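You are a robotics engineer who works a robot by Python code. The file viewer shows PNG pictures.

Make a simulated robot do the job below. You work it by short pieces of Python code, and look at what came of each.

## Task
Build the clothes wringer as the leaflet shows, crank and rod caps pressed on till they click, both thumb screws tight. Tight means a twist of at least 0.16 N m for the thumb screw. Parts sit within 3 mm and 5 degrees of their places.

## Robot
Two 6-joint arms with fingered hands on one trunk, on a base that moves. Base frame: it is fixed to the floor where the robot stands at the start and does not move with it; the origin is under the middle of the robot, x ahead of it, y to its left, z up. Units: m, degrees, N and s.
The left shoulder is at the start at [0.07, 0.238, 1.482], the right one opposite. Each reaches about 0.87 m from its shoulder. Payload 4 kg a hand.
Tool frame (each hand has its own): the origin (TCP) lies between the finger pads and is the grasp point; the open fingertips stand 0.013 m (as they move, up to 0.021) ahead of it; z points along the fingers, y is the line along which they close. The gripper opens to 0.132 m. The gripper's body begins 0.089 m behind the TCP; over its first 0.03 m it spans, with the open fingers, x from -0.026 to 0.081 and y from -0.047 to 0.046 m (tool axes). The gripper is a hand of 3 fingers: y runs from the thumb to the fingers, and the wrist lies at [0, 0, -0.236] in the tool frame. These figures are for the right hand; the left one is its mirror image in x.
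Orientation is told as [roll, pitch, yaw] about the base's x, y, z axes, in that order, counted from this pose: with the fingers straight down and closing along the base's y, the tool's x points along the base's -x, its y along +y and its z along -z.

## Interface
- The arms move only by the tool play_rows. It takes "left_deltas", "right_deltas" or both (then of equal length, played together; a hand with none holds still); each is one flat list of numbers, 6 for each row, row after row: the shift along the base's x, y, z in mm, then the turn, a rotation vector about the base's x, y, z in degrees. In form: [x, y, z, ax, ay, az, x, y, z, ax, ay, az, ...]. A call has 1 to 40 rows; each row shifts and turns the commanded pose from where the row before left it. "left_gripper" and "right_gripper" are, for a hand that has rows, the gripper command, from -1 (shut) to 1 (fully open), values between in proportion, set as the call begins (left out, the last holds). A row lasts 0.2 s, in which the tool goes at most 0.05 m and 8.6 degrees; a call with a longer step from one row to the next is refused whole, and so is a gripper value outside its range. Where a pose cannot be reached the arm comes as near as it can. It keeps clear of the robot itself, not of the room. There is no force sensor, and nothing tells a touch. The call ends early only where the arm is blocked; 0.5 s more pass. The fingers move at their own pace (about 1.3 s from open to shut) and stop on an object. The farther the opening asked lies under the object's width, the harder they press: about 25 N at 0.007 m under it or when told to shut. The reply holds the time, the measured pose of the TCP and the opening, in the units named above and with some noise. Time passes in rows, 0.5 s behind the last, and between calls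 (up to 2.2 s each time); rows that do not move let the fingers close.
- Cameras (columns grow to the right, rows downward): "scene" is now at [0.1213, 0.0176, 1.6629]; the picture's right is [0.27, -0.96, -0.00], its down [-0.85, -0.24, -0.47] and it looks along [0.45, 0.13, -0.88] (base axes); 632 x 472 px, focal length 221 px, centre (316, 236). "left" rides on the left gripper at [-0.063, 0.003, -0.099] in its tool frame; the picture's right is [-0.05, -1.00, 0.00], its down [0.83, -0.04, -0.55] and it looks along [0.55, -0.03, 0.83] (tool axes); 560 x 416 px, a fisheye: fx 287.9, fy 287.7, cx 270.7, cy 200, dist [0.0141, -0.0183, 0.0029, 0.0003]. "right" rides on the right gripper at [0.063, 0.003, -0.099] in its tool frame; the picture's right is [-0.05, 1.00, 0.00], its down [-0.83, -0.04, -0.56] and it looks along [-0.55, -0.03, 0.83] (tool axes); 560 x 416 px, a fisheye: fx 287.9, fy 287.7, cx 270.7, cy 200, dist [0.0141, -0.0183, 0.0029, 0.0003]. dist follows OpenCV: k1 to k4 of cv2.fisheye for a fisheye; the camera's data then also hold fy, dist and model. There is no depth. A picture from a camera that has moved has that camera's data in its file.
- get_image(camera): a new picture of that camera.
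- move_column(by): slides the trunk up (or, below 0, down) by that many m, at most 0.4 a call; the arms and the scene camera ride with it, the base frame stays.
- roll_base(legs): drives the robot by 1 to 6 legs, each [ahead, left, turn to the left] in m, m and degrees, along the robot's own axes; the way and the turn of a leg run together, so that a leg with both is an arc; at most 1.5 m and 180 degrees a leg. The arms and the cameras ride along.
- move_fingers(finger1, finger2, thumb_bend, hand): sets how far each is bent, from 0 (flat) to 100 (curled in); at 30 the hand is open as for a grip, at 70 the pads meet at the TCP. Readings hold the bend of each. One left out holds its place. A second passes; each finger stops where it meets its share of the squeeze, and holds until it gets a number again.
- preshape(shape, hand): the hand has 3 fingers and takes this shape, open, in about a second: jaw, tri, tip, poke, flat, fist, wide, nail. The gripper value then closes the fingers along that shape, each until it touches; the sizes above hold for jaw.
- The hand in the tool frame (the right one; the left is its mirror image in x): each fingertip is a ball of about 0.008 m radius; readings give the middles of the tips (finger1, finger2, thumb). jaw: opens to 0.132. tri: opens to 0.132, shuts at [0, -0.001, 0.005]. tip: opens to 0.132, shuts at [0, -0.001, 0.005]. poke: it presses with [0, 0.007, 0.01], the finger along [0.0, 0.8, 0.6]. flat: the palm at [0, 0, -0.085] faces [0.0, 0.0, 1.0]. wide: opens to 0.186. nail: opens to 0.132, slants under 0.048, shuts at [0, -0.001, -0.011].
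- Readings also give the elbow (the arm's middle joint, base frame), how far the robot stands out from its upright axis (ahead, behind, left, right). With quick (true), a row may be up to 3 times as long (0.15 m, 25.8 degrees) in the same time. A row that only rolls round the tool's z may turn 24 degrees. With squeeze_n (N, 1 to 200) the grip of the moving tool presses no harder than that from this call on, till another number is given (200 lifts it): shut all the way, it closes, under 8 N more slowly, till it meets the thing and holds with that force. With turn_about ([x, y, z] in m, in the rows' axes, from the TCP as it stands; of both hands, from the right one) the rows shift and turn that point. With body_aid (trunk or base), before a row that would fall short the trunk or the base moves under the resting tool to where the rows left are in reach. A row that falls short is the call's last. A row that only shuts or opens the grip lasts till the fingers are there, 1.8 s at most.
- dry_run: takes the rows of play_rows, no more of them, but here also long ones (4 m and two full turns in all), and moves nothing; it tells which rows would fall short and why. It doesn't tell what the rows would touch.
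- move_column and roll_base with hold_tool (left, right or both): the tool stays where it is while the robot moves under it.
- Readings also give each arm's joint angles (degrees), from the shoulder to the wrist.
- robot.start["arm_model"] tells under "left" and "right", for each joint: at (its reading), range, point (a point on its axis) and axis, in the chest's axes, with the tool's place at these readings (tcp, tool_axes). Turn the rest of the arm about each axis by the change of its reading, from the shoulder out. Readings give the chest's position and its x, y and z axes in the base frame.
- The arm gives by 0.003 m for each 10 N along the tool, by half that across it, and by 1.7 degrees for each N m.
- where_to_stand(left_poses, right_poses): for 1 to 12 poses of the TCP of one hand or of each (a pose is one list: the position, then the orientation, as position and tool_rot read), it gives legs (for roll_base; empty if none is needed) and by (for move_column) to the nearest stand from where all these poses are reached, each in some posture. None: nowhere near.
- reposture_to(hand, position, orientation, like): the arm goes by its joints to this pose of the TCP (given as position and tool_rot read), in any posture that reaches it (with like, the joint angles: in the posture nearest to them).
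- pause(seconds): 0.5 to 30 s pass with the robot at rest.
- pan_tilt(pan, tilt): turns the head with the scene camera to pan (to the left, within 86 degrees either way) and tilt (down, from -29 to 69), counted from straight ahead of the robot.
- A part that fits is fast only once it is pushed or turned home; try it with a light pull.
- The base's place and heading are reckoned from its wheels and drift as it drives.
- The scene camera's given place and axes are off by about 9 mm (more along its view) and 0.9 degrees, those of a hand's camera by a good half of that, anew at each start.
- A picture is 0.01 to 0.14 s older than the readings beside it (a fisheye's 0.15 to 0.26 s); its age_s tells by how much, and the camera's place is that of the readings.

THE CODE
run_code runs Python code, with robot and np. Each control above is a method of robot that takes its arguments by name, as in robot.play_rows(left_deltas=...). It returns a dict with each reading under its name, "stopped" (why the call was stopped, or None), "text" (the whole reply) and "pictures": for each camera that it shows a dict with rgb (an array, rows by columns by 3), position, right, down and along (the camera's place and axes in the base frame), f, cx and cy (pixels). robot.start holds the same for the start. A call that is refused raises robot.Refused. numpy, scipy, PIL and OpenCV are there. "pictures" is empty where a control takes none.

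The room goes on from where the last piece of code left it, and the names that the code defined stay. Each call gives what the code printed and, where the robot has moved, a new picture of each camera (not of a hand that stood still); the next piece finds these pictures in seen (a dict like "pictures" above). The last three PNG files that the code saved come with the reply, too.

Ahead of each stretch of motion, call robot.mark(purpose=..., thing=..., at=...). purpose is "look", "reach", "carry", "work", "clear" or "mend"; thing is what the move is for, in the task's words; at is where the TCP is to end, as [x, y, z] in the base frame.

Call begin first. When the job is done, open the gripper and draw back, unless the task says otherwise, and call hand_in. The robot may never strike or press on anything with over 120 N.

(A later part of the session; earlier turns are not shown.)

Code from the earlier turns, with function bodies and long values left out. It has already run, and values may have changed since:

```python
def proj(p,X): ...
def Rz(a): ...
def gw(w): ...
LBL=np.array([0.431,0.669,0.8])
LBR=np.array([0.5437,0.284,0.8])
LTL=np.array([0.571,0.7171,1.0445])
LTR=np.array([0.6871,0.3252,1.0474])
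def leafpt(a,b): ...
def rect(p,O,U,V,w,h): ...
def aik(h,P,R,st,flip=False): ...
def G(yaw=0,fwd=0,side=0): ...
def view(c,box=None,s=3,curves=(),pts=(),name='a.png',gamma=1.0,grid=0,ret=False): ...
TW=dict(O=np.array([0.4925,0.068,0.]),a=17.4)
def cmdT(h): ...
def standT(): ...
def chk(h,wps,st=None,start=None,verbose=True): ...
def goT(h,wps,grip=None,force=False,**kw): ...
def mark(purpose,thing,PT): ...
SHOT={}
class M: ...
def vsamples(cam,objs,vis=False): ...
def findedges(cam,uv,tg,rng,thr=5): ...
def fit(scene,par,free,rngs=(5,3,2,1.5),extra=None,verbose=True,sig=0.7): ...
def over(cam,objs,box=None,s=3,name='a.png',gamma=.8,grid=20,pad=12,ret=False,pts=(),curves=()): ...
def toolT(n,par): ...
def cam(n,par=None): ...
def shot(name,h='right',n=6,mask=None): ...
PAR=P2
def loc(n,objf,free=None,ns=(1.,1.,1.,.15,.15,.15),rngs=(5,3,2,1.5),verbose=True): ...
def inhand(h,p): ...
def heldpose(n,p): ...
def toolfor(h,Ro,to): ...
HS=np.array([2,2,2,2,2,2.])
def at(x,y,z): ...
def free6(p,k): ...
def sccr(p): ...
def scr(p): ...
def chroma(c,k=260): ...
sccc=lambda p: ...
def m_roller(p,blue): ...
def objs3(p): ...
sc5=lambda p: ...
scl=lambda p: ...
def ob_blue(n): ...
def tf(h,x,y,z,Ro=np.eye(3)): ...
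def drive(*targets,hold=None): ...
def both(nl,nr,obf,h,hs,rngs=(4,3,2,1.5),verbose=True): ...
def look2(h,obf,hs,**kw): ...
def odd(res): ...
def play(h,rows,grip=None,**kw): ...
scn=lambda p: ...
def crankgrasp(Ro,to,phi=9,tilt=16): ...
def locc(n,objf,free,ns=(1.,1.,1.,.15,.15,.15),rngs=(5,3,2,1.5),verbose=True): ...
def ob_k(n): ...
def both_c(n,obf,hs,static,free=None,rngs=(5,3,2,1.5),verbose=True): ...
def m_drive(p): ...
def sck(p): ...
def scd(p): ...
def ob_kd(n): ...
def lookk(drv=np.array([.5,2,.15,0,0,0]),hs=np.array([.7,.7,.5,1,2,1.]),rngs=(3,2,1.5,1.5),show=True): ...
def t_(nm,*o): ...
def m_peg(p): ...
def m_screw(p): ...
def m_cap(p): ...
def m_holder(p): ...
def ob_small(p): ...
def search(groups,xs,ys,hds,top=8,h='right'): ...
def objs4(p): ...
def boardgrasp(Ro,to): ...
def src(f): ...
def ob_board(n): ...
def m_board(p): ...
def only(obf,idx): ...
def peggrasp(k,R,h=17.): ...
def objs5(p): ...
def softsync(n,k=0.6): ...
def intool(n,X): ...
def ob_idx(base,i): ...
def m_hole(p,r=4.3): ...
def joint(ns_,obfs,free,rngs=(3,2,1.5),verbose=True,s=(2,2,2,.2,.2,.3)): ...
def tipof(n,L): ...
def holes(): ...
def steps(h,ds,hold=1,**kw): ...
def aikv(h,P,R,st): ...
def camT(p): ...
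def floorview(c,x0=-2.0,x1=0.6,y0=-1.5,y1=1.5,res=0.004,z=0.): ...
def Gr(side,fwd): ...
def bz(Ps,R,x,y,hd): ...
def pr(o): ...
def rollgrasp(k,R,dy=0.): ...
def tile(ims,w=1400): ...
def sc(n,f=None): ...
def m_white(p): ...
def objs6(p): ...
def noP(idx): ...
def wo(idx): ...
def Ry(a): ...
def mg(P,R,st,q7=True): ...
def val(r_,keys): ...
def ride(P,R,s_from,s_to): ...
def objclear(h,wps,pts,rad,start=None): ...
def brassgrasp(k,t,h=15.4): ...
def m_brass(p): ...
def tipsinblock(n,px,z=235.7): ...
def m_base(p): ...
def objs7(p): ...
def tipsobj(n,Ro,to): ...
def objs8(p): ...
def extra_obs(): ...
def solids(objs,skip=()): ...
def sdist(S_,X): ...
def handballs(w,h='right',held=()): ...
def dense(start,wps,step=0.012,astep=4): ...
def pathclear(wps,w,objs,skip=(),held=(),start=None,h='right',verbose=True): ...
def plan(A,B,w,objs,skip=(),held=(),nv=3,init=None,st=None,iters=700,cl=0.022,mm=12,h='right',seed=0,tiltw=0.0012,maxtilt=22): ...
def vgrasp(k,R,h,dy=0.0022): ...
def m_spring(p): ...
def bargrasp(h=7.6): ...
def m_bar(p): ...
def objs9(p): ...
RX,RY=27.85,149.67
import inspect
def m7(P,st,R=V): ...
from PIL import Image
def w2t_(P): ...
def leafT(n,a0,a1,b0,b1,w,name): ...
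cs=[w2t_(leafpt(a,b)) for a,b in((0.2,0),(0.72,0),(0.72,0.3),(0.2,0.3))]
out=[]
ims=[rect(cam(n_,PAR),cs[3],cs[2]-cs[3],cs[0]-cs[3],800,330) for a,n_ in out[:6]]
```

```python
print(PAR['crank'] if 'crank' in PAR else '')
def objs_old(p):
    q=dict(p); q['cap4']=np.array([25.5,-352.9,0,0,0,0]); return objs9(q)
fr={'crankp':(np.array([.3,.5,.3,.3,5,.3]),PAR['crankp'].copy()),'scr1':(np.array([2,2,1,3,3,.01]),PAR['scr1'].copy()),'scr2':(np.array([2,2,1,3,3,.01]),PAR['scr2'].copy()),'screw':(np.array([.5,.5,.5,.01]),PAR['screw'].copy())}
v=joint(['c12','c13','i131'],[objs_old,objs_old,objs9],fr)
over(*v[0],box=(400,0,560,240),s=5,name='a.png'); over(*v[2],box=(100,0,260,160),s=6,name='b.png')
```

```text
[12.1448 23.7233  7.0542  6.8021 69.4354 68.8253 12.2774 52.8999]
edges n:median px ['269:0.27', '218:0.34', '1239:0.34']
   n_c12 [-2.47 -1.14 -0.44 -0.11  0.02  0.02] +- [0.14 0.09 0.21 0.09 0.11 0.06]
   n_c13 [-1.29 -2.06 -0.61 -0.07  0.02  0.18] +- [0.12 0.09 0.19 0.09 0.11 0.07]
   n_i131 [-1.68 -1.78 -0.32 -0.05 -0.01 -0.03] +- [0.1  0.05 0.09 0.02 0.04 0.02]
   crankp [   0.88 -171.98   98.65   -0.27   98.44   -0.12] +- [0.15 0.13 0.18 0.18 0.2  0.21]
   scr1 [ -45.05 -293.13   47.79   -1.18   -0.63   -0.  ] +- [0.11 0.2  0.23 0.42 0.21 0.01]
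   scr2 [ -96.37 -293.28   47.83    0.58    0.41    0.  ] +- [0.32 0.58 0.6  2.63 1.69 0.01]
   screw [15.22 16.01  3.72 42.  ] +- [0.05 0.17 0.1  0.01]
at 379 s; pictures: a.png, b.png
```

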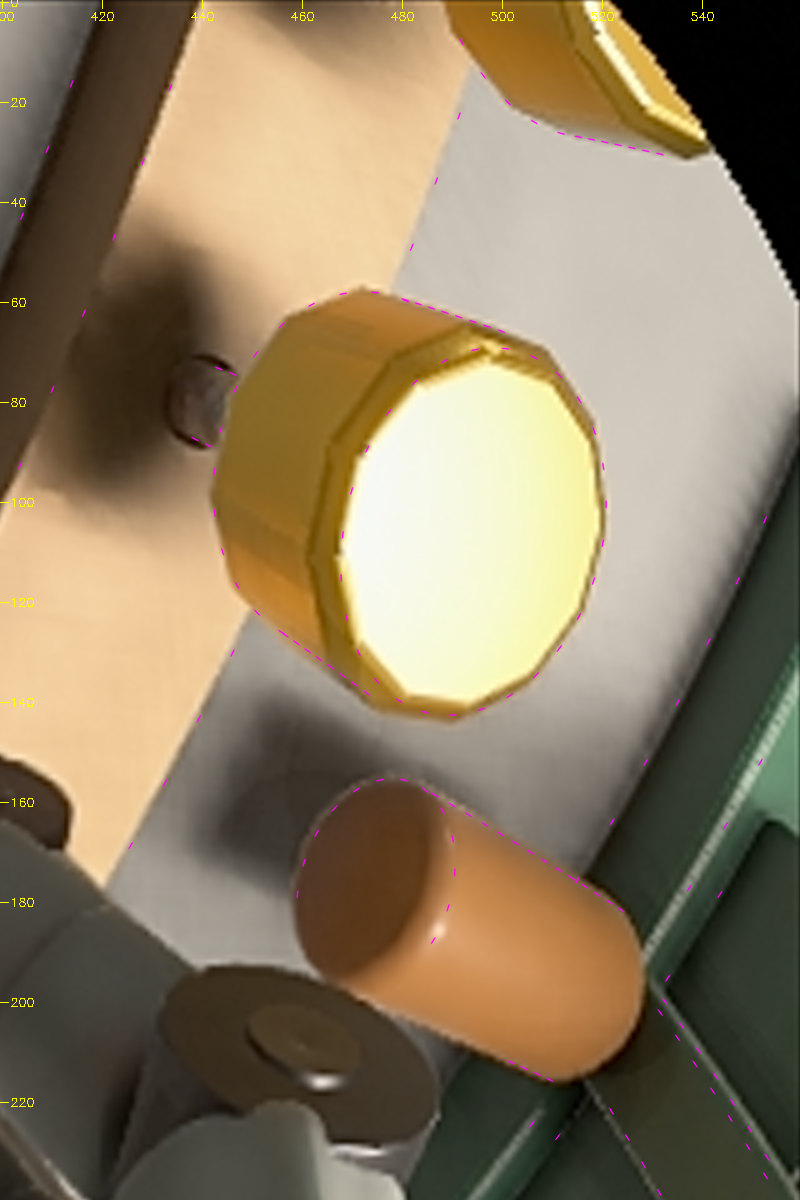

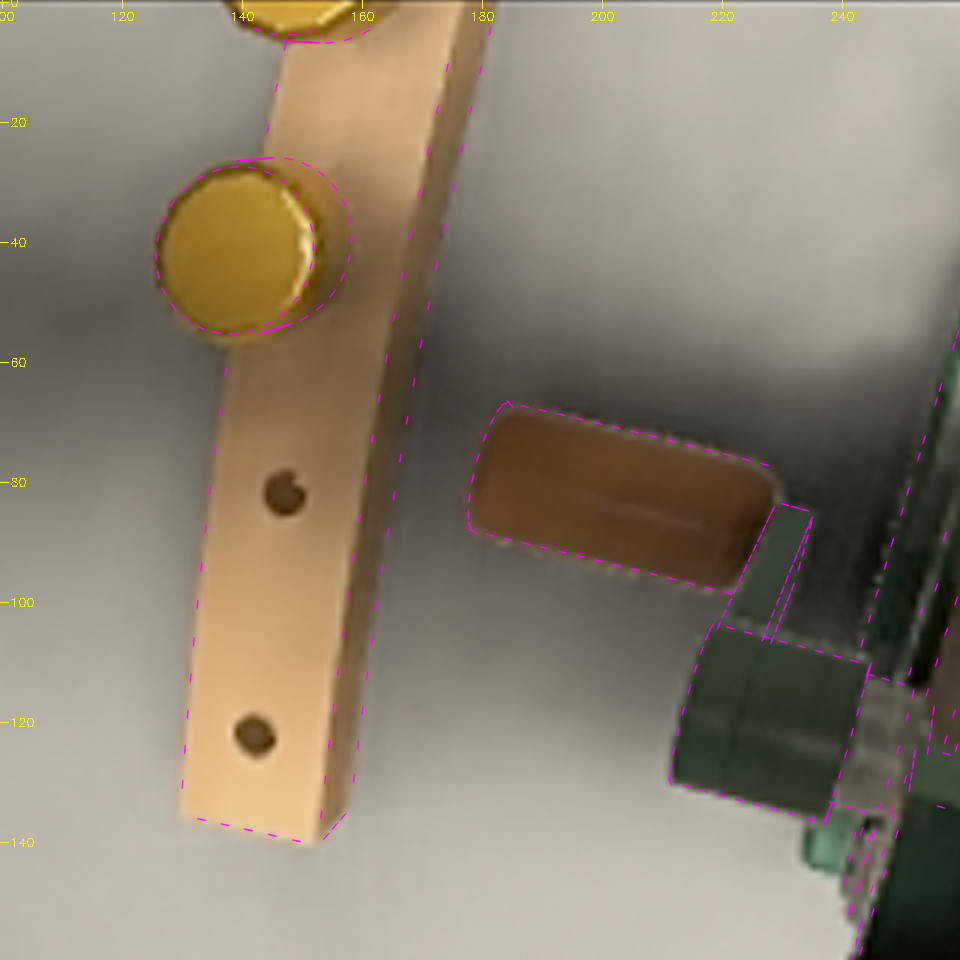

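```python
st=standT()
for yaw,y in ((90,-230),(90,-234),(95,-232),(85,-232)):
    RK=G(yaw); PK=at(-1,y,35)
    print(yaw,y,'mg',round(mg(PK,RK,st),1),round(mg(PK+[0.014,0,0],RK,st),1),end=' '); pathclear([(PK,RK)],0.05,objs9(PAR),start=(PK+[0,0,.04],RK))
    pathclear([(PK+[0.014,0,0],RK)],0.05,objs9(PAR),skip=(9,),start=(PK,RK))
RK=G(90); PK=at(-1,-233,35); HK=PK+[0,-0.002,0.035]
c0=cmdT('right'); A=(at(-28,-152,266),c0[1])
pathclear([A],0.046,objs9(PAR),skip=(17,),start=toolT('i132',PAR))
wp=plan(A,(HK,RK),0.05,objs9(PAR),nv=3,init=[(-25,-215,262),(-15,-255,200),(-5,-250,130)],iters=600,mm=11,maxtilt=14,cl=0.02)
chk('right',[A]+wp); pathclear(wp,0.05,objs9(PAR),start=A)
for yaw in (120,130,135,140):
    R=G(yaw); P=at(-96.4,-293.3,47.8+8+5)
    print(yaw,np.round(aik('right',P,R,st)[0]),round(mg(P,R,st),1),end=' '); pathclear([(P,R)],0.046,objs9(PAR),skip=(13,),start=(P+[0,0,.03],R))
for P in (at(0,-RY,270),at(0,-RY,295),at(0,RY,270),at(0,RY,295),at(-45,-293,61)): print(np.round(aik('right',P,G(100),st)[0]),round(m7(P,st),1))
```

```text
90 -230 mg 12.1 11.3 clearance 4.4 mm: ball 12 vs obj 9 at [  -1. -230.   35.]
clearance 17.0 mm: ball 3 vs obj 6 at [   4. -230.   35.]
90 -234 mg 13.2 12.4 clearance 4.4 mm: ball 12 vs obj 9 at [  -1. -234.   35.]
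clearance 19.6 mm: ball 7 vs obj 12 at [   4. -234.   35.]
95 -232 mg 12.6 11.8 clearance 3.3 mm: ball 5 vs obj 9 at [  -1. -232.   35.]
clearance 17.7 mm: ball 8 vs obj 12 at [   4. -232.   35.]
85 -232 mg 12.6 11.8 clearance 3.2 mm: ball 12 vs obj 9 at [  -1. -232.   35.]
clearance 19.0 mm: ball 3 vs obj 6 at [   4. -232.   35.]
clearance 14.1 mm: ball 5 vs obj 6 at [ -28. -152.  247.]
cost 0.59 length 0.239 turn 70 clear 0.0149 margin 20.6
[[ -55. -171.  246.    1.    1.    3.]
 [ -57. -191.  200.    2.    3.   -5.]
 [ -33. -223.  145.    1.    0.    1.]]
rows 13 min margin 19.7 at row 0 [-15.  47. 119.  45. -95. -18.] end q [ -22.   33.   89.   33.  -67. -109.] rod clearance 0.062 max joint step 10
clearance 15.0 mm: ball 12 vs obj 17 at [ -40. -161.  257.]
120 [ -36.   25.  101.   22.  -64. -133.] 29.6 clearance 2.2 mm: ball 20 vs obj 12 at [ -96. -293.   61.]
130 [ -36.   25.  101.   22.  -64. -143.] 29.2 clearance 8.3 mm: ball 20 vs obj 12 at [ -96. -293.   61.]
135 [ -36.   25.  101.   22.  -64. -148.] 24.2 clearance 11.5 mm: ball 20 vs obj 12 at [ -96. -293.   61.]
140 [ -36.   25.  101.   22.  -64. -153.] 19.2 clearance 14.6 mm: ball 20 vs obj 12 at [ -96. -293.   61.]
[-13.  52. 115.  50. -93. -99.] 22.2
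[-13.  57. 118.  55. -92. -95.] 22.5
[  49.    8.   42.    5.  -92. -124.] 12.5
[  49.    8.   47.    5.  -96. -123.] 12.8
[ -34.   33.   96.   31.  -61. -114.] 31.6
at 379 s; pictures: none, as the robot has not moved
```

```python
PK=at(-4,-233,35); HK=PK+[0,-0.002,0.035]; A=(at(-29,-153,268),c0[1])
wp=plan(A,(HK,RK),0.048,objs9(PAR),nv=3,init=[(-35,-205,262),(-30,-240,200),(-15,-245,130)],iters=700,mm=11,maxtilt=12,cl=0.03)
m_,cl_,j_=chk('right',[A]+wp); d=pathclear(wp,0.048,objs9(PAR),start=A)
assert d>0.014 and m_>6
mark('clear','rod cap',A[0])
steps('right',[(0,0,-2)],hold=2,grip=gw(0.048))
mark('reach','crank',PK)
goT('right',[(A[0],A[1],0.015)]+wp,hold=2)
shot('q1'); v=loc('q1',objs9,{'crankp':(np.array([.1,.1,.1,.1,3,.1]),PAR['crankp'].copy())}); print(np.round((toolT('q1',PAR)[0]-at(0,0,0))*1000,1))
over(*v,s=2,name='a.png')
```

```text
cost 0.60 length 0.243 turn 70 clear 0.0183 margin 18.3
[[ -49. -165.  259.    2.    0.    1.]
 [ -63. -193.  217.    2.    1.   -0.]
 [ -40. -226.  146.    2.    0.   -0.]]
rows 13 min margin 19.7 at row 0 [-15.  47. 119.  45. -95. -17.] end q [ -22.   33.   89.   33.  -67. -109.] rod clearance 0.061 max joint step 11
clearance 18.3 mm: ball 12 vs obj 17 at [ -39. -159.  263.]
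right T pos [-0.0267 -0.15    1.0249] err mm [ 1.7  2.1 -0.2] deg [0.  0.  0.1] w 0.0464 bend [56.0, 56.0, 56.0] q [-16.7, 45.2, 0.0, 117.3, 42.3, -92.5, -19.3] t 380.1
rows 14 min margin 19.7 at row 1 [-15.  47. 119.  45. -95. -17.] end q [ -22.   33.   89.   33.  -67. -109.] rod clearance 0.061 max joint step 11
right T pos [-0.0022 -0.232   0.8529] err mm [1.8 3.  1.7] deg [-0.   0.2  0.3] w 0.0483 bend [55.0, 56.0, 55.0] q [-23.4, 34.0, 0.0, 90.5, 34.1, -67.0, -108.2] t 383.4
edges n:median px ['363:0.46']
   n_q1 [-1.66 -1.11 -0.52 -0.05  0.1  -0.01] +- [0.07 0.08 0.1  0.08 0.07 0.04]
   crankp [   0.82 -171.99   98.62   -0.26   98.05   -0.1 ] +- [0.08 0.09 0.09 0.1  0.13 0.1 ]
[  -3.7 -233.2   70.5]
at 383 s; pictures: scene, right, a.png
```

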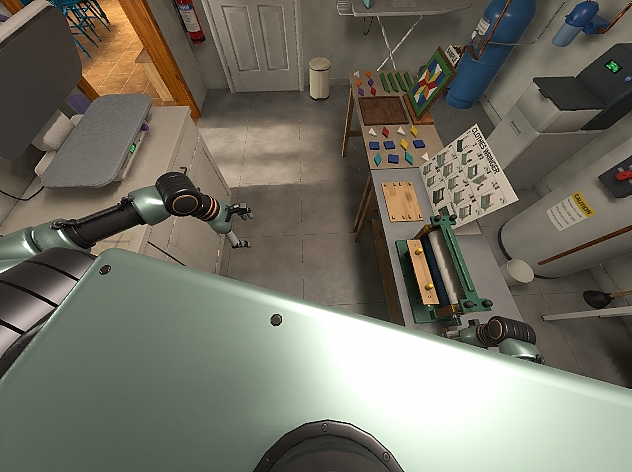

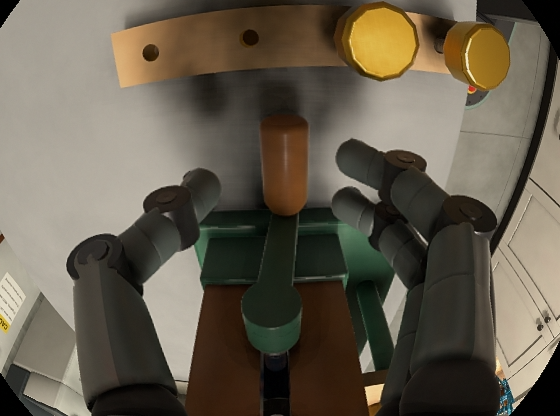

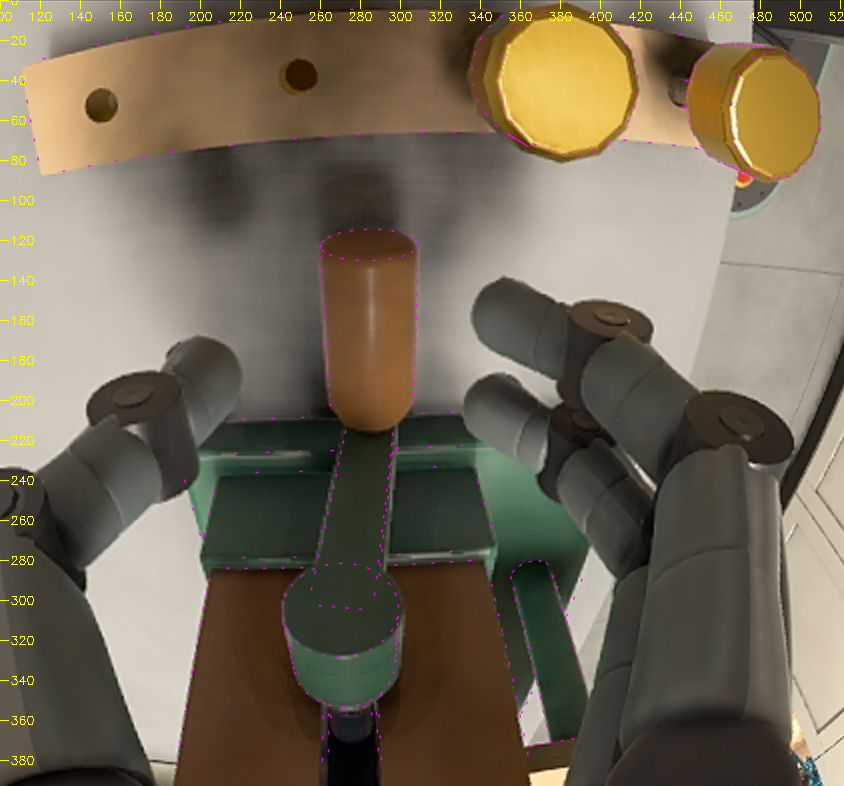

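```python
softsync('q1',0.7)
goT('right',[(at(-2,-231,35),RK,0.018)])
mark('work','crank',at(12.5,-231,35))
steps('right',[(4,0,0),(4.5,0,0)],hold=2)
shot('q2'); v=loc('q2',objs9,{'crankp':(np.array([.1,.1,.1,.1,6,.1]),PAR['crankp'].copy())},rngs=(9,5,3,2,1.5)); print(np.round((toolT('q2',PAR)[0]-at(0,0,0))*1000,1))
over(*v,s=2,name='a.png')
```

```text
softsync [0.3 1.8 0.5] [-0.14  0.24  0.36]
rows 2 min margin 33.4 at row 1 [ -18.   28.   80.   30.  -64. -113.] end q [ -18.   28.   80.   30.  -64. -113.] rod clearance 0.041 max joint step 5
right T pos [ 0.0016 -0.2295  0.8163] err mm [3.6 1.5 0.1] deg [ 0.   0.3 -0.3] w 0.0483 bend [55.0, 56.0, 55.0] q [-18.8, 29.5, 0.0, 80.8, 31.7, -63.3, -113.0] t 385.0
right T pos [ 0.0081 -0.2318  0.8155] err mm [ 1.6 -0.8 -0.7] deg [ 0.   0.3 -0.3] w 0.0488 bend [55.0, 55.0, 55.0] q [-18.3, 30.1, 0.0, 79.6, 32.6, -62.9, -113.8] t 386.5
edges n:median px ['218:0.41']
   n_q2 [-0.43  0.03  0.06  0.02 -0.22  0.07] +- [0.08 0.06 0.1  0.07 0.08 0.04]
   crankp [   0.83 -171.99   98.61   -0.25   94.37   -0.11] +- [0.09 0.1  0.1  0.1  0.14 0.1 ]
[   7.5 -231.    33.9]
at 387 s; pictures: scene, right, a.png
```

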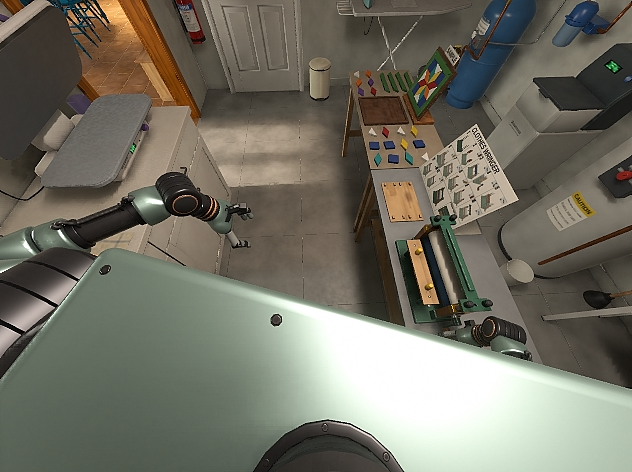

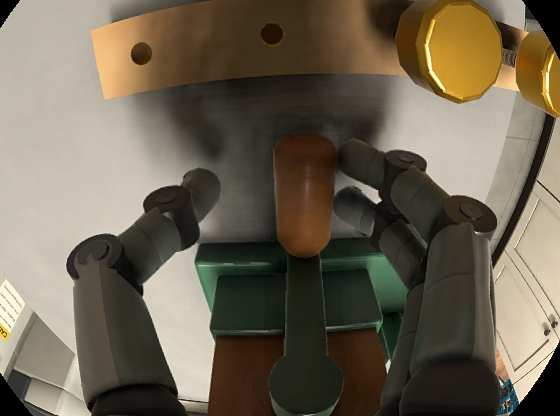

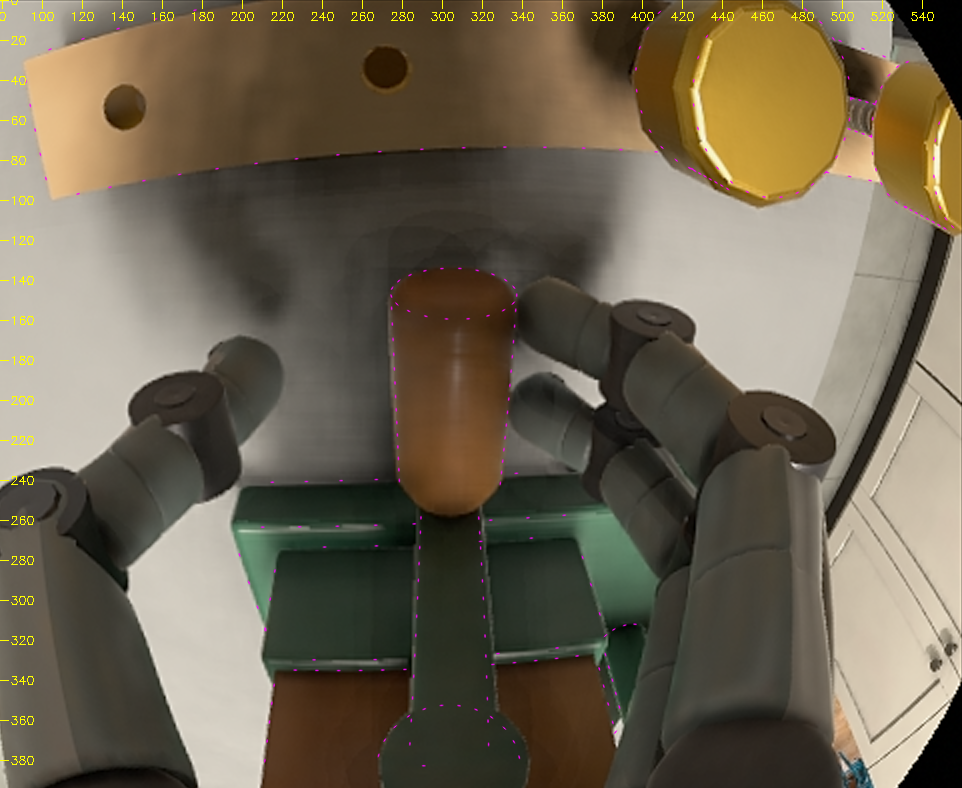

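```python
steps('right',[(2.7,0,0),(2.6,0,0)],hold=1)
shot('q3'); v=loc('q3',objs9,{'crankp':(np.array([.1,.1,.1,.1,6,.1]),PAR['crankp'].copy())},rngs=(9,5,3,2,1.5)); print(np.round((toolT('q3',PAR)[0]-at(0,0,0))*1000,1))
fr={'scr1':(np.array([1,1,.5,2,2,.01]),PAR['scr1'].copy()),'scr2':(np.array([1,1,.5,2,2,.01]),PAR['scr2'].copy())}
def objs_q(a):
    def f(p):
        q=dict(p); q['crankp']=p['crankp'].copy(); q['crankp'][4]=a; return objs9(q)
    return f
vv=joint(['q1','q2','c12'],[objs_q(98.05),objs_q(94.4),lambda p:objs_old({**p,'crankp':np.r_[p['crankp'][:4],98.2,p['crankp'][5]]})],fr)
over(*v,s=2,name='a.png'); over(*vv[0],box=(320,0,540,110),s=5,name='b.png')
```

```text
right T pos [ 0.0127 -0.2305  0.8163] err mm [0.9 0.5 0.1] deg [ 0.   0.3 -0.3] w 0.0487 bend [55.0, 55.0, 55.0] q [-17.9, 30.6, 0.0, 78.8, 33.3, -62.6, -114.3] t 387.3
edges n:median px ['220:0.38']
   n_q3 [-2.27 -0.86 -0.99 -0.   -0.21  0.11] +- [0.07 0.06 0.09 0.07 0.08 0.04]
   crankp [   0.84 -171.98   98.63   -0.25   90.99   -0.11] +- [0.09 0.1  0.1  0.1  0.13 0.1 ]
[  10.9 -231.7   33.5]
edges n:median px ['367:0.42', '220:0.36', '268:0.27']
   n_q1 [-1.68 -1.25 -0.38 -0.08  0.14  0.01] +- [0.06 0.1  0.11 0.09 0.07 0.05]
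   n_q2 [-0.5  -0.12  0.31 -0.12 -0.12  0.19] +- [0.06 0.08 0.11 0.08 0.08 0.05]
   n_c12 [-2.62 -1.2  -0.3  -0.12 -0.07 -0.03] +- [0.14 0.08 0.19 0.08 0.12 0.06]
   scr1 [ -45.14 -292.94   47.65   -1.08   -1.19    0.  ] +- [0.11 0.13 0.17 0.42 0.29 0.01]
   scr2 [ -96.15 -293.67   48.14   -0.14   -1.26   -0.  ] +- [0.17 0.1  0.24 0.24 0.47 0.01]
at 387 s; pictures: scene, right, a.png, b.png
```

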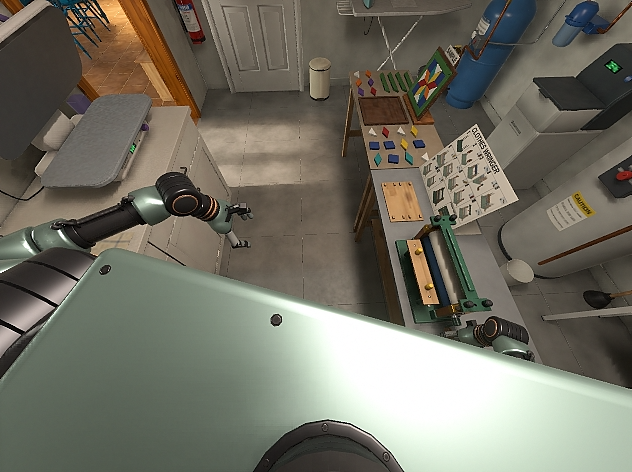

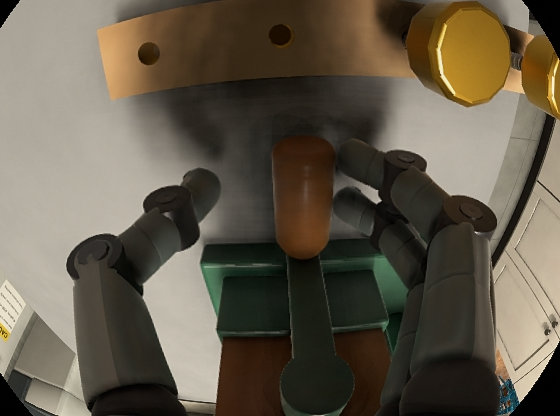

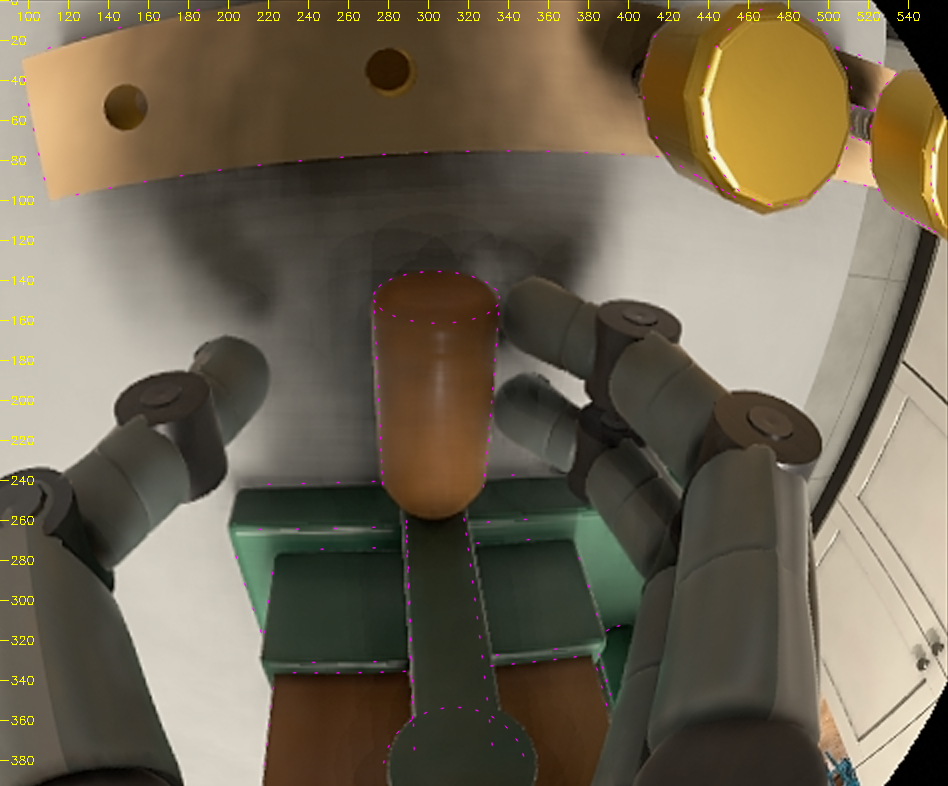

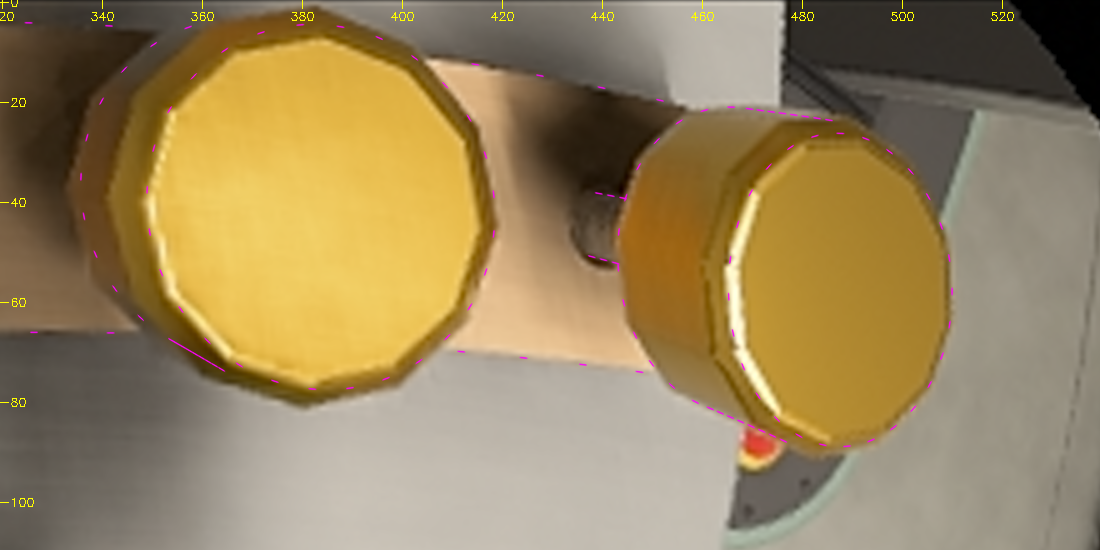

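```python
PAR['crankp'][4]=90.4
import types
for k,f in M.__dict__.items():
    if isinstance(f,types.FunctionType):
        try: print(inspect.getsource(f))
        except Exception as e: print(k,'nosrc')
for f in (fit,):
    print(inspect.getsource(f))
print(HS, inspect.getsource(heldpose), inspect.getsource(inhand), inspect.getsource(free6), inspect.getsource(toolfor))
```

```text
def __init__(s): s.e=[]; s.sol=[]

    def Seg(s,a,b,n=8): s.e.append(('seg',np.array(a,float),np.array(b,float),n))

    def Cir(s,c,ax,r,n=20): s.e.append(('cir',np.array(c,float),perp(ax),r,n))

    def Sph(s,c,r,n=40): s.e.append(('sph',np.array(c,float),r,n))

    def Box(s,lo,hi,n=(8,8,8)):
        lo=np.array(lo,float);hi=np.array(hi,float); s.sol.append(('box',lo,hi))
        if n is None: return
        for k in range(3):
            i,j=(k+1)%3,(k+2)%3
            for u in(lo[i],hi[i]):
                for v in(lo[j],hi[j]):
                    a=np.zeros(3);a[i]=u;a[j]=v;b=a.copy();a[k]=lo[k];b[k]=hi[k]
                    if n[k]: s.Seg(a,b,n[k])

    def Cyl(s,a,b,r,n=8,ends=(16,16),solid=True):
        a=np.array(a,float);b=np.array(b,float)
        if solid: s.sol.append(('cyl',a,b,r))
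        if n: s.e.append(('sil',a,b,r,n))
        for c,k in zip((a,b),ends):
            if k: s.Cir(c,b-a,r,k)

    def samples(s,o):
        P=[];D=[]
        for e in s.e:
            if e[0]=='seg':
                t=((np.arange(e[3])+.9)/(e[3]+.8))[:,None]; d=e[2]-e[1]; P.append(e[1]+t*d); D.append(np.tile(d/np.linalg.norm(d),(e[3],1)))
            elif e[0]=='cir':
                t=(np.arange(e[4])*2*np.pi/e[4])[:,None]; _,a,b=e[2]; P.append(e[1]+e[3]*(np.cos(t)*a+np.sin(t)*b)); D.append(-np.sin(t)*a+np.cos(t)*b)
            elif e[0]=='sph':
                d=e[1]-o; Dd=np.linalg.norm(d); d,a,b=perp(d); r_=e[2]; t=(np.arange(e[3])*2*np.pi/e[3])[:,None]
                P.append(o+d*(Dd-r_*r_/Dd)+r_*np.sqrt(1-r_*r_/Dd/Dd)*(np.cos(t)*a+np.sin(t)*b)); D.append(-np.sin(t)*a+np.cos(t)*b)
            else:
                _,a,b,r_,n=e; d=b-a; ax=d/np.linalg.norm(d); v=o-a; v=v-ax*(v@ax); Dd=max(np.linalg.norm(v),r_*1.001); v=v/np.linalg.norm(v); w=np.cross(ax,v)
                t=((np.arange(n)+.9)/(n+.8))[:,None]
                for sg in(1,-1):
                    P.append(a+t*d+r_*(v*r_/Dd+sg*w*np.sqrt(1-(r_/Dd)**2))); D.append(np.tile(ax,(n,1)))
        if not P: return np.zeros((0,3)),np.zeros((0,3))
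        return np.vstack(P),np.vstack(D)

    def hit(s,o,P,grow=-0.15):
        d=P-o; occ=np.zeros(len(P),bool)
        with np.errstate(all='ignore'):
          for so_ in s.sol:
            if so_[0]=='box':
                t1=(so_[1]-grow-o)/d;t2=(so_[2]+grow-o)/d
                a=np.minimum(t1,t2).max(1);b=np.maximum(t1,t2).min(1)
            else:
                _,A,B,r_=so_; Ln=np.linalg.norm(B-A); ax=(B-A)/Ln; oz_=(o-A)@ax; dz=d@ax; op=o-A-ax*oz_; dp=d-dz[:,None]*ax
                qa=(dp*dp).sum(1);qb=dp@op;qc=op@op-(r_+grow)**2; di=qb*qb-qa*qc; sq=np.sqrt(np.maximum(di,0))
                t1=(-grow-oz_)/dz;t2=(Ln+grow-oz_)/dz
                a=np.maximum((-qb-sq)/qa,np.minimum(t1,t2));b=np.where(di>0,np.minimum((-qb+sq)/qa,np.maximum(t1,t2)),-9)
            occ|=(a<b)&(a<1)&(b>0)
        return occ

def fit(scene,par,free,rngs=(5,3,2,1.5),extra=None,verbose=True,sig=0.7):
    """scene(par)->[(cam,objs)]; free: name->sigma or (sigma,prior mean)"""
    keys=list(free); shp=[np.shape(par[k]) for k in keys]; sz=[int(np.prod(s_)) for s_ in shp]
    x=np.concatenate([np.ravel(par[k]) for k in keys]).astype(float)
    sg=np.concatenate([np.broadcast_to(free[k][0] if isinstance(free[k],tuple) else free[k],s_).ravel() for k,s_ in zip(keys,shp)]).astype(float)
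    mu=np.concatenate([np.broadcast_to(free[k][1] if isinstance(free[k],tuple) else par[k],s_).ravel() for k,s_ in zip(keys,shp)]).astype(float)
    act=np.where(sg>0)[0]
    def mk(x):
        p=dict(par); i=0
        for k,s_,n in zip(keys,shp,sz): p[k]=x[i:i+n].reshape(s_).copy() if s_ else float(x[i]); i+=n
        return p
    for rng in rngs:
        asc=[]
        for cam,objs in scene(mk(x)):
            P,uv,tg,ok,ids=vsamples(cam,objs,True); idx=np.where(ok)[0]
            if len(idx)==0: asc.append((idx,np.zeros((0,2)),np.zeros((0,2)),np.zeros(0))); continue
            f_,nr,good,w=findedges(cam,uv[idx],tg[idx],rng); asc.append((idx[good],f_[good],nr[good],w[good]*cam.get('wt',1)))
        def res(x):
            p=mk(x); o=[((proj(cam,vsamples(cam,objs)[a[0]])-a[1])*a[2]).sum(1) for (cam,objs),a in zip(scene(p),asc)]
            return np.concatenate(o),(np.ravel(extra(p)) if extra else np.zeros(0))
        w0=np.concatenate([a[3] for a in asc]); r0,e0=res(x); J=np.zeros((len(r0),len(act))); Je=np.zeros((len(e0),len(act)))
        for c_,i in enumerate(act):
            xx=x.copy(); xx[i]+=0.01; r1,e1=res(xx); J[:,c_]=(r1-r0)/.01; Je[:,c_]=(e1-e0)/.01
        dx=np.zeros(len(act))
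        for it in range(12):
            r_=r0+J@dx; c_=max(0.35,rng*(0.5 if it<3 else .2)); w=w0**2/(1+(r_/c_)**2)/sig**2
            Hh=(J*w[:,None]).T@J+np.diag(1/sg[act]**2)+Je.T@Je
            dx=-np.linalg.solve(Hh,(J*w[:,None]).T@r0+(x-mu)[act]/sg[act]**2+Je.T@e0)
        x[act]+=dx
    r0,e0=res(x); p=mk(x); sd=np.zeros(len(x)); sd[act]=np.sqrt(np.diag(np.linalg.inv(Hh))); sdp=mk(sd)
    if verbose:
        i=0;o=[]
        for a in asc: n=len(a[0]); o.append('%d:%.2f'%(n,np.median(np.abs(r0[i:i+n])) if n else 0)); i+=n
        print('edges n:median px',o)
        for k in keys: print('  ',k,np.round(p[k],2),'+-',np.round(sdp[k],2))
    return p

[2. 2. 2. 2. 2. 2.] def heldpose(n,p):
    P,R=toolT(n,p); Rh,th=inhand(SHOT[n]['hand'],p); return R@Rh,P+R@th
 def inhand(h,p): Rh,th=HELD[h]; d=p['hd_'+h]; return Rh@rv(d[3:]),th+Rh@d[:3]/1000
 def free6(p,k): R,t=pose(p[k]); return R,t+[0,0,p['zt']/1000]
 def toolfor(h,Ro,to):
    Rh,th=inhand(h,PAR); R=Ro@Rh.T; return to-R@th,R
at 387 s; pictures: none, as the robot has not moved
```

```python
PAR['scr12']=np.array([15.6,14.4,16.1,14.1]); PAR['shank']=np.array([3.6,46.])
def m_screw(p):
    Rv,h1,h_,Rt=p['scr12']; rs,ls=p['shank']; m=M(); a=np.radians(np.arange(13)*30)
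    for r_,z,n in ((Rv,0,2),(Rv,h1,2),(Rt,h_,3)):
        for i in range(12): m.Seg((r_*np.cos(a[i]),r_*np.sin(a[i]),z),(r_*np.cos(a[i+1]),r_*np.sin(a[i+1]),z),n)
    m.e.append(('sil',np.zeros(3),np.array([0,0,h1]),Rv*0.988,4))
    m.sol.append(('cyl',np.zeros(3),np.array([0,0,h1]),Rv*0.966)); m.sol.append(('cyl',np.array([0,0,h1]),np.array([0,0,h_]),Rt*0.966))
    m.Cyl((0,0,-ls+2),(0,0,0),rs,16,(0,0)); return m
def score(c,objs,ids_,rng=2.0):
    P,uv,tg,ok,ids=vsamples(c,objs,True); idx=np.where(ok&np.isin(ids,ids_))[0]
    f_,nr,good,w=findedges(c,uv[idx],tg[idx],rng); r=((uv[idx]-f_)*nr).sum(1)
    return np.where(good,w*np.exp(-(r/0.6)**2),0).sum()/max(len(idx),1)
for k,i in (('scr1',12),('scr2',13)):
    sc_=[]
    for a in range(0,30,3):
        q=dict(PAR); q[k]=PAR[k].copy(); q[k][3:]=[0,0,a]
        sc_.append(sum(score(cam(n_,q),objs9(q),[i]) for n_ in ('q1','q2')))
    print(k,np.round(sc_,2)); PAR[k][3:]=[0,0,3*int(np.argmax(sc_))]
fr={'scr1':(np.array([1,1,.5,2,2,5]),PAR['scr1'].copy()),'scr2':(np.array([1,1,.5,2,2,5]),PAR['scr2'].copy()),'scr12':(np.array([.5,.5,.5,.5]),PAR['scr12'].copy()),'shank':(np.array([.4,0]),PAR['shank'].copy())}
oo=lambda p:objs_old({**p,'crankp':np.r_[p['crankp'][:4],98.2,p['crankp'][5]]})
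vv=joint(['q1','q2','c12','c13'],[objs_q(98.05),objs_q(94.4),oo,oo],fr)
over(*vv[0],box=(320,0,540,110),s=5,name='a.png'); over(*vv[3],box=(455,55,560,185),s=7,name='b.png')
```

```text
scr1 [0.7  0.64 0.68 0.68 0.69 0.65 0.65 0.67 0.69 0.67]
scr2 [1.12 1.07 1.1  1.13 1.12 1.07 1.07 1.15 1.13 1.07]
edges n:median px ['367:0.43', '217:0.34', '269:0.25', '218:0.28']
   n_q1 [-1.67 -1.25 -0.35 -0.1   0.18  0.03] +- [0.06 0.1  0.11 0.09 0.07 0.05]
   n_q2 [-0.48 -0.11  0.29 -0.09 -0.09  0.22] +- [0.06 0.08 0.1  0.08 0.08 0.05]
   n_c12 [-2.56 -1.18 -0.36 -0.1  -0.05 -0.02] +- [0.12 0.08 0.17 0.08 0.11 0.06]
   n_c13 [-1.35 -2.06 -0.57 -0.1  -0.08  0.13] +- [0.1  0.09 0.16 0.08 0.1  0.06]
   scr1 [ -45.12 -292.96   47.69   -0.95   -0.82   -0.  ] +- [0.08 0.12 0.13 0.35 0.19 5.  ]
   scr2 [ -96.1  -293.68   48.25   -0.48   -1.02   21.  ] +- [0.16 0.1  0.23 0.28 0.49 5.  ]
   scr12 [15.6 14.4 16.1 14.1] +- [0.5 0.5 0.5 0.5]
   shank [ 3.6 46. ] +- [0.4 0. ]
at 387 s; pictures: a.png, b.png
```

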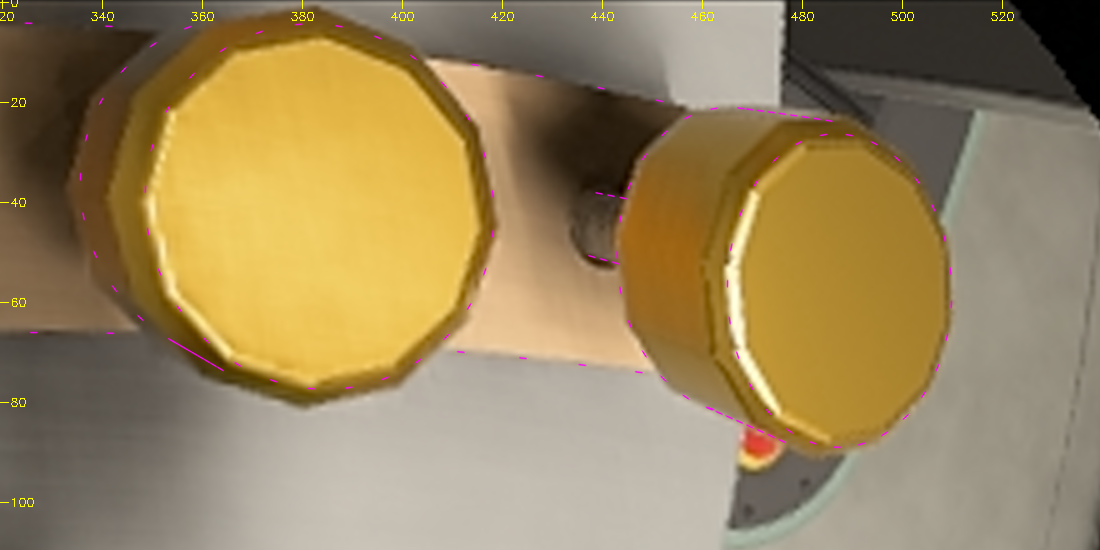

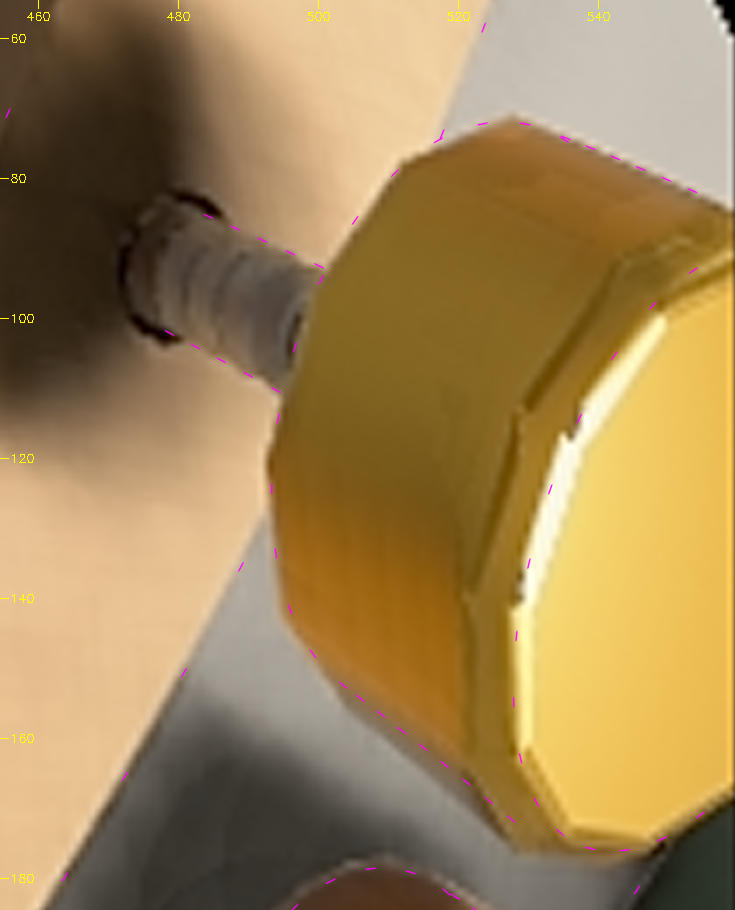

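```python
_objs9=objs9
def objs10(p):
    o=_objs9(p); m=m_screw(p); o[12]=(m,*free6(p,'scr1')); o[13]=(m,*free6(p,'scr2')); return o
def objs_q(a,c4=None):
    def f(p):
        q=dict(p); q['crankp']=p['crankp'].copy(); q['crankp'][4]=a
        if c4: q['cap4']=np.array([25.5,-352.9,0,0,0,0])
        return objs10(q)
    return f
for k,i in (('scr1',12),('scr2',13)):
    sc_=[]
    for a in range(0,30,3):
        q=dict(PAR); q[k]=PAR[k].copy(); q[k][3:]=[0,0,a]
        sc_.append(sum(score(cam(n_,q),objs10(q),[i]) for n_ in ('q1','q2','c12')))
    print(k,np.round(sc_,2)); PAR[k][3:]=[0,0,3*int(np.argmax(sc_))]
fr={'scr1':(np.array([1,1,.5,2,2,5]),PAR['scr1'].copy()),'scr2':(np.array([1,1,.5,2,2,5]),PAR['scr2'].copy()),'scr12':(np.array([.5,.5,.5,.5]),PAR['scr12'].copy()),'shank':(np.array([.4,0]),PAR['shank'].copy())}
vv=joint(['q1','q2','c12','c13'],[objs_q(98.05),objs_q(94.4),objs_q(98.2,1),objs_q(98.2,1)],fr,rngs=(3,3,2,1.5,1.5))
over(*vv[0],box=(320,0,540,110),s=5,name='a.png'); over(*vv[3],box=(455,55,560,185),s=7,name='b.png')
```

```text
scr1 [1.01 0.99 1.01 0.99 0.95 0.92 1.01 1.01 1.05 1.03]
scr2 [1.68 1.66 1.64 1.55 1.68 1.65 1.59 1.62 1.75 1.69]
edges n:median px ['418:0.34', '245:0.30', '290:0.25', '228:0.28']
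   n_q1 [-1.78 -1.4  -0.25 -0.09  0.07 -0.07] +- [0.06 0.1  0.1  0.09 0.07 0.04]
   n_q2 [-0.46 -0.1   0.24 -0.04 -0.1   0.25] +- [0.06 0.07 0.1  0.08 0.08 0.05]
   n_c12 [-2.45 -1.17 -0.29 -0.13  0.09  0.02] +- [0.12 0.08 0.16 0.08 0.1  0.06]
   n_c13 [-1.33 -2.06 -0.62 -0.08 -0.06  0.15] +- [0.1  0.09 0.15 0.08 0.1  0.06]
   scr1 [ -44.93 -292.47   47.82    0.51    0.1    30.37] +- [0.08 0.1  0.16 0.28 0.16 0.89]
   scr2 [ -96.7  -293.7    48.19   -0.14    0.69   29.95] +- [0.19 0.1  0.22 0.24 0.39 1.67]
   scr12 [15.88 14.28 15.45 13.79] +- [0.04 0.13 0.12 0.04]
   shank [ 3.73 46.  ] +- [0.07 0.  ]
at 387 s; pictures: a.png, b.png
```

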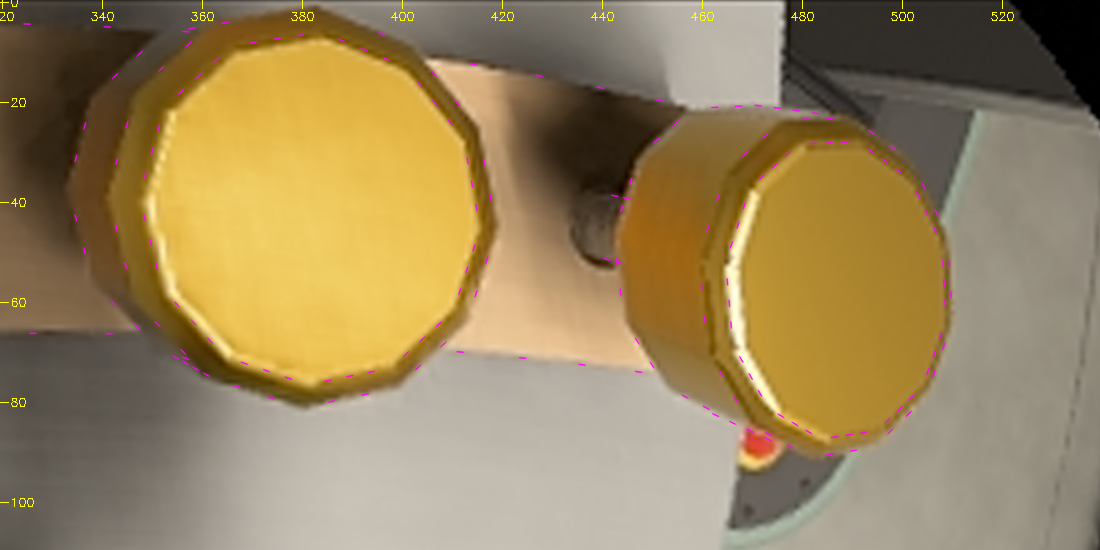

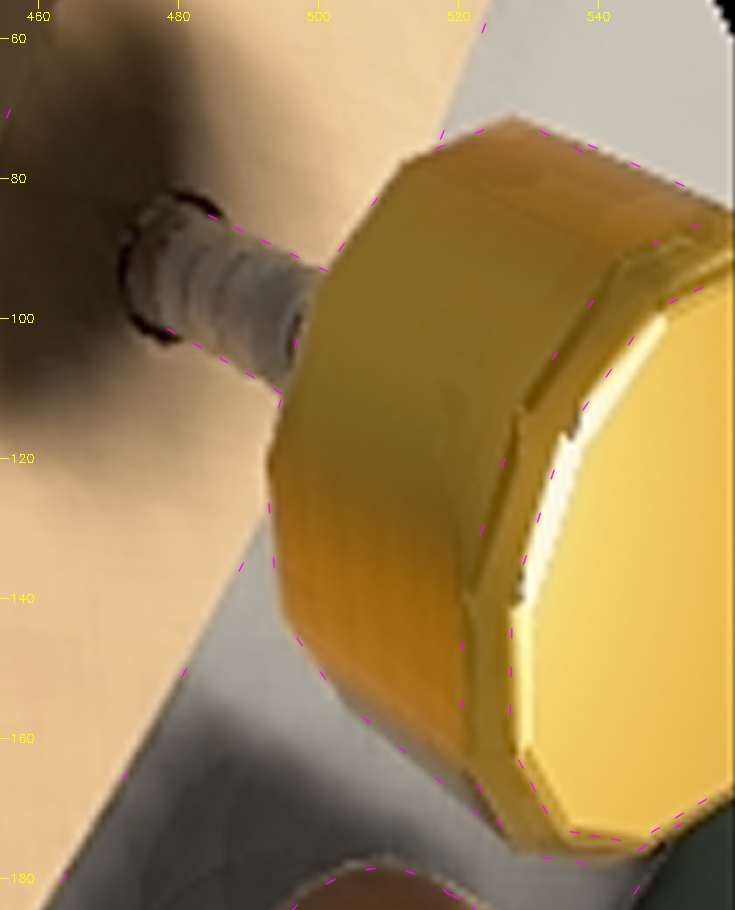

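```python
PAR['scr1'][3:]=[0,0,0.4]; PAR['scr2'][3:]=[0,0,0]
def sgrasp(k,R,h=7.5,dy=0.0012): return at(*PAR[k][:2],PAR[k][2]+h)-R@np.array([0,dy,0.005]),R
RS=G(135); PS,_=sgrasp('scr2',RS); HS_=PS+[0,0,0.028]
A=(at(7,-233,62),RK)
wp=plan(A,(HS_,RS),0.048,objs10(PAR),nv=2,init=[(-20,-255,100),(-65,-280,105)],iters=400,mm=11,maxtilt=8,cl=0.022)
m_,cl_,j_=chk('right',[A]+wp); d=pathclear(wp,0.048,objs10(PAR),start=A)
assert d>0.011 and m_>6
mark('reach','thumb screw',PS)
goT('right',[(at(7,-232,42),RK),(A[0],A[1],0.025)]+wp,hold=2)
shot('u1'); v=loc('u1',objs10,{'scr2':(np.array([1,1,.3,1,1,3]),PAR['scr2'].copy()),'crankp':(np.array([.1,.1,.1,.1,3,.1]),PAR['crankp'].copy())}); print(intool('u1',at(*PAR['scr2'][:2],PAR['scr2'][2]+7.5)))
over(*v,s=2,name='a.png')
```

```text
cost 0.37 length 0.137 turn 45 clear 0.0160 margin 18.7
[[ -20. -244.   97.   -0.    2.    6.]
 [ -58. -270.   99.   -1.    1.    5.]]
rows 8 min margin 27.0 at row 7 [ -39.   29.  108.   24.  -67. -144.] end q [ -39.   29.  108.   24.  -67. -144.] rod clearance 0.054 max joint step 5
clearance 16.2 mm: ball 12 vs obj 13 at [ -82. -284.   92.]
rows 9 min margin 27.0 at row 8 [ -39.   29.  108.   24.  -67. -144.] end q [ -39.   29.  108.   24.  -67. -144.] rod clearance 0.043 max joint step 5
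right T pos [-0.0946 -0.2943  0.8699] err mm [ 1.3 -1.4 -0. ] deg [ 0.2  0.2 -0.3] w 0.0485 bend [55.0, 55.0, 55.0] q [-41.1, 30.5, 0.0, 108.4, 25.2, -65.1, -142.8] t 389.8
edges n:median px ['511:0.31']
   n_u1 [-1.92 -1.93  0.1  -0.06 -0.03  0.08] +- [0.07 0.08 0.18 0.05 0.07 0.02]
   scr2 [ -96.67 -293.64   48.2    -0.58    0.11    0.54] +- [0.18 0.18 0.26 0.6  0.56 1.73]
   crankp [   0.79 -171.97   98.62   -0.24   97.88   -0.11] +- [0.09 0.09 0.09 0.1  0.17 0.1 ]
[-1.6 -1.7 32.9]
at 390 s; pictures: scene, right, a.png
```

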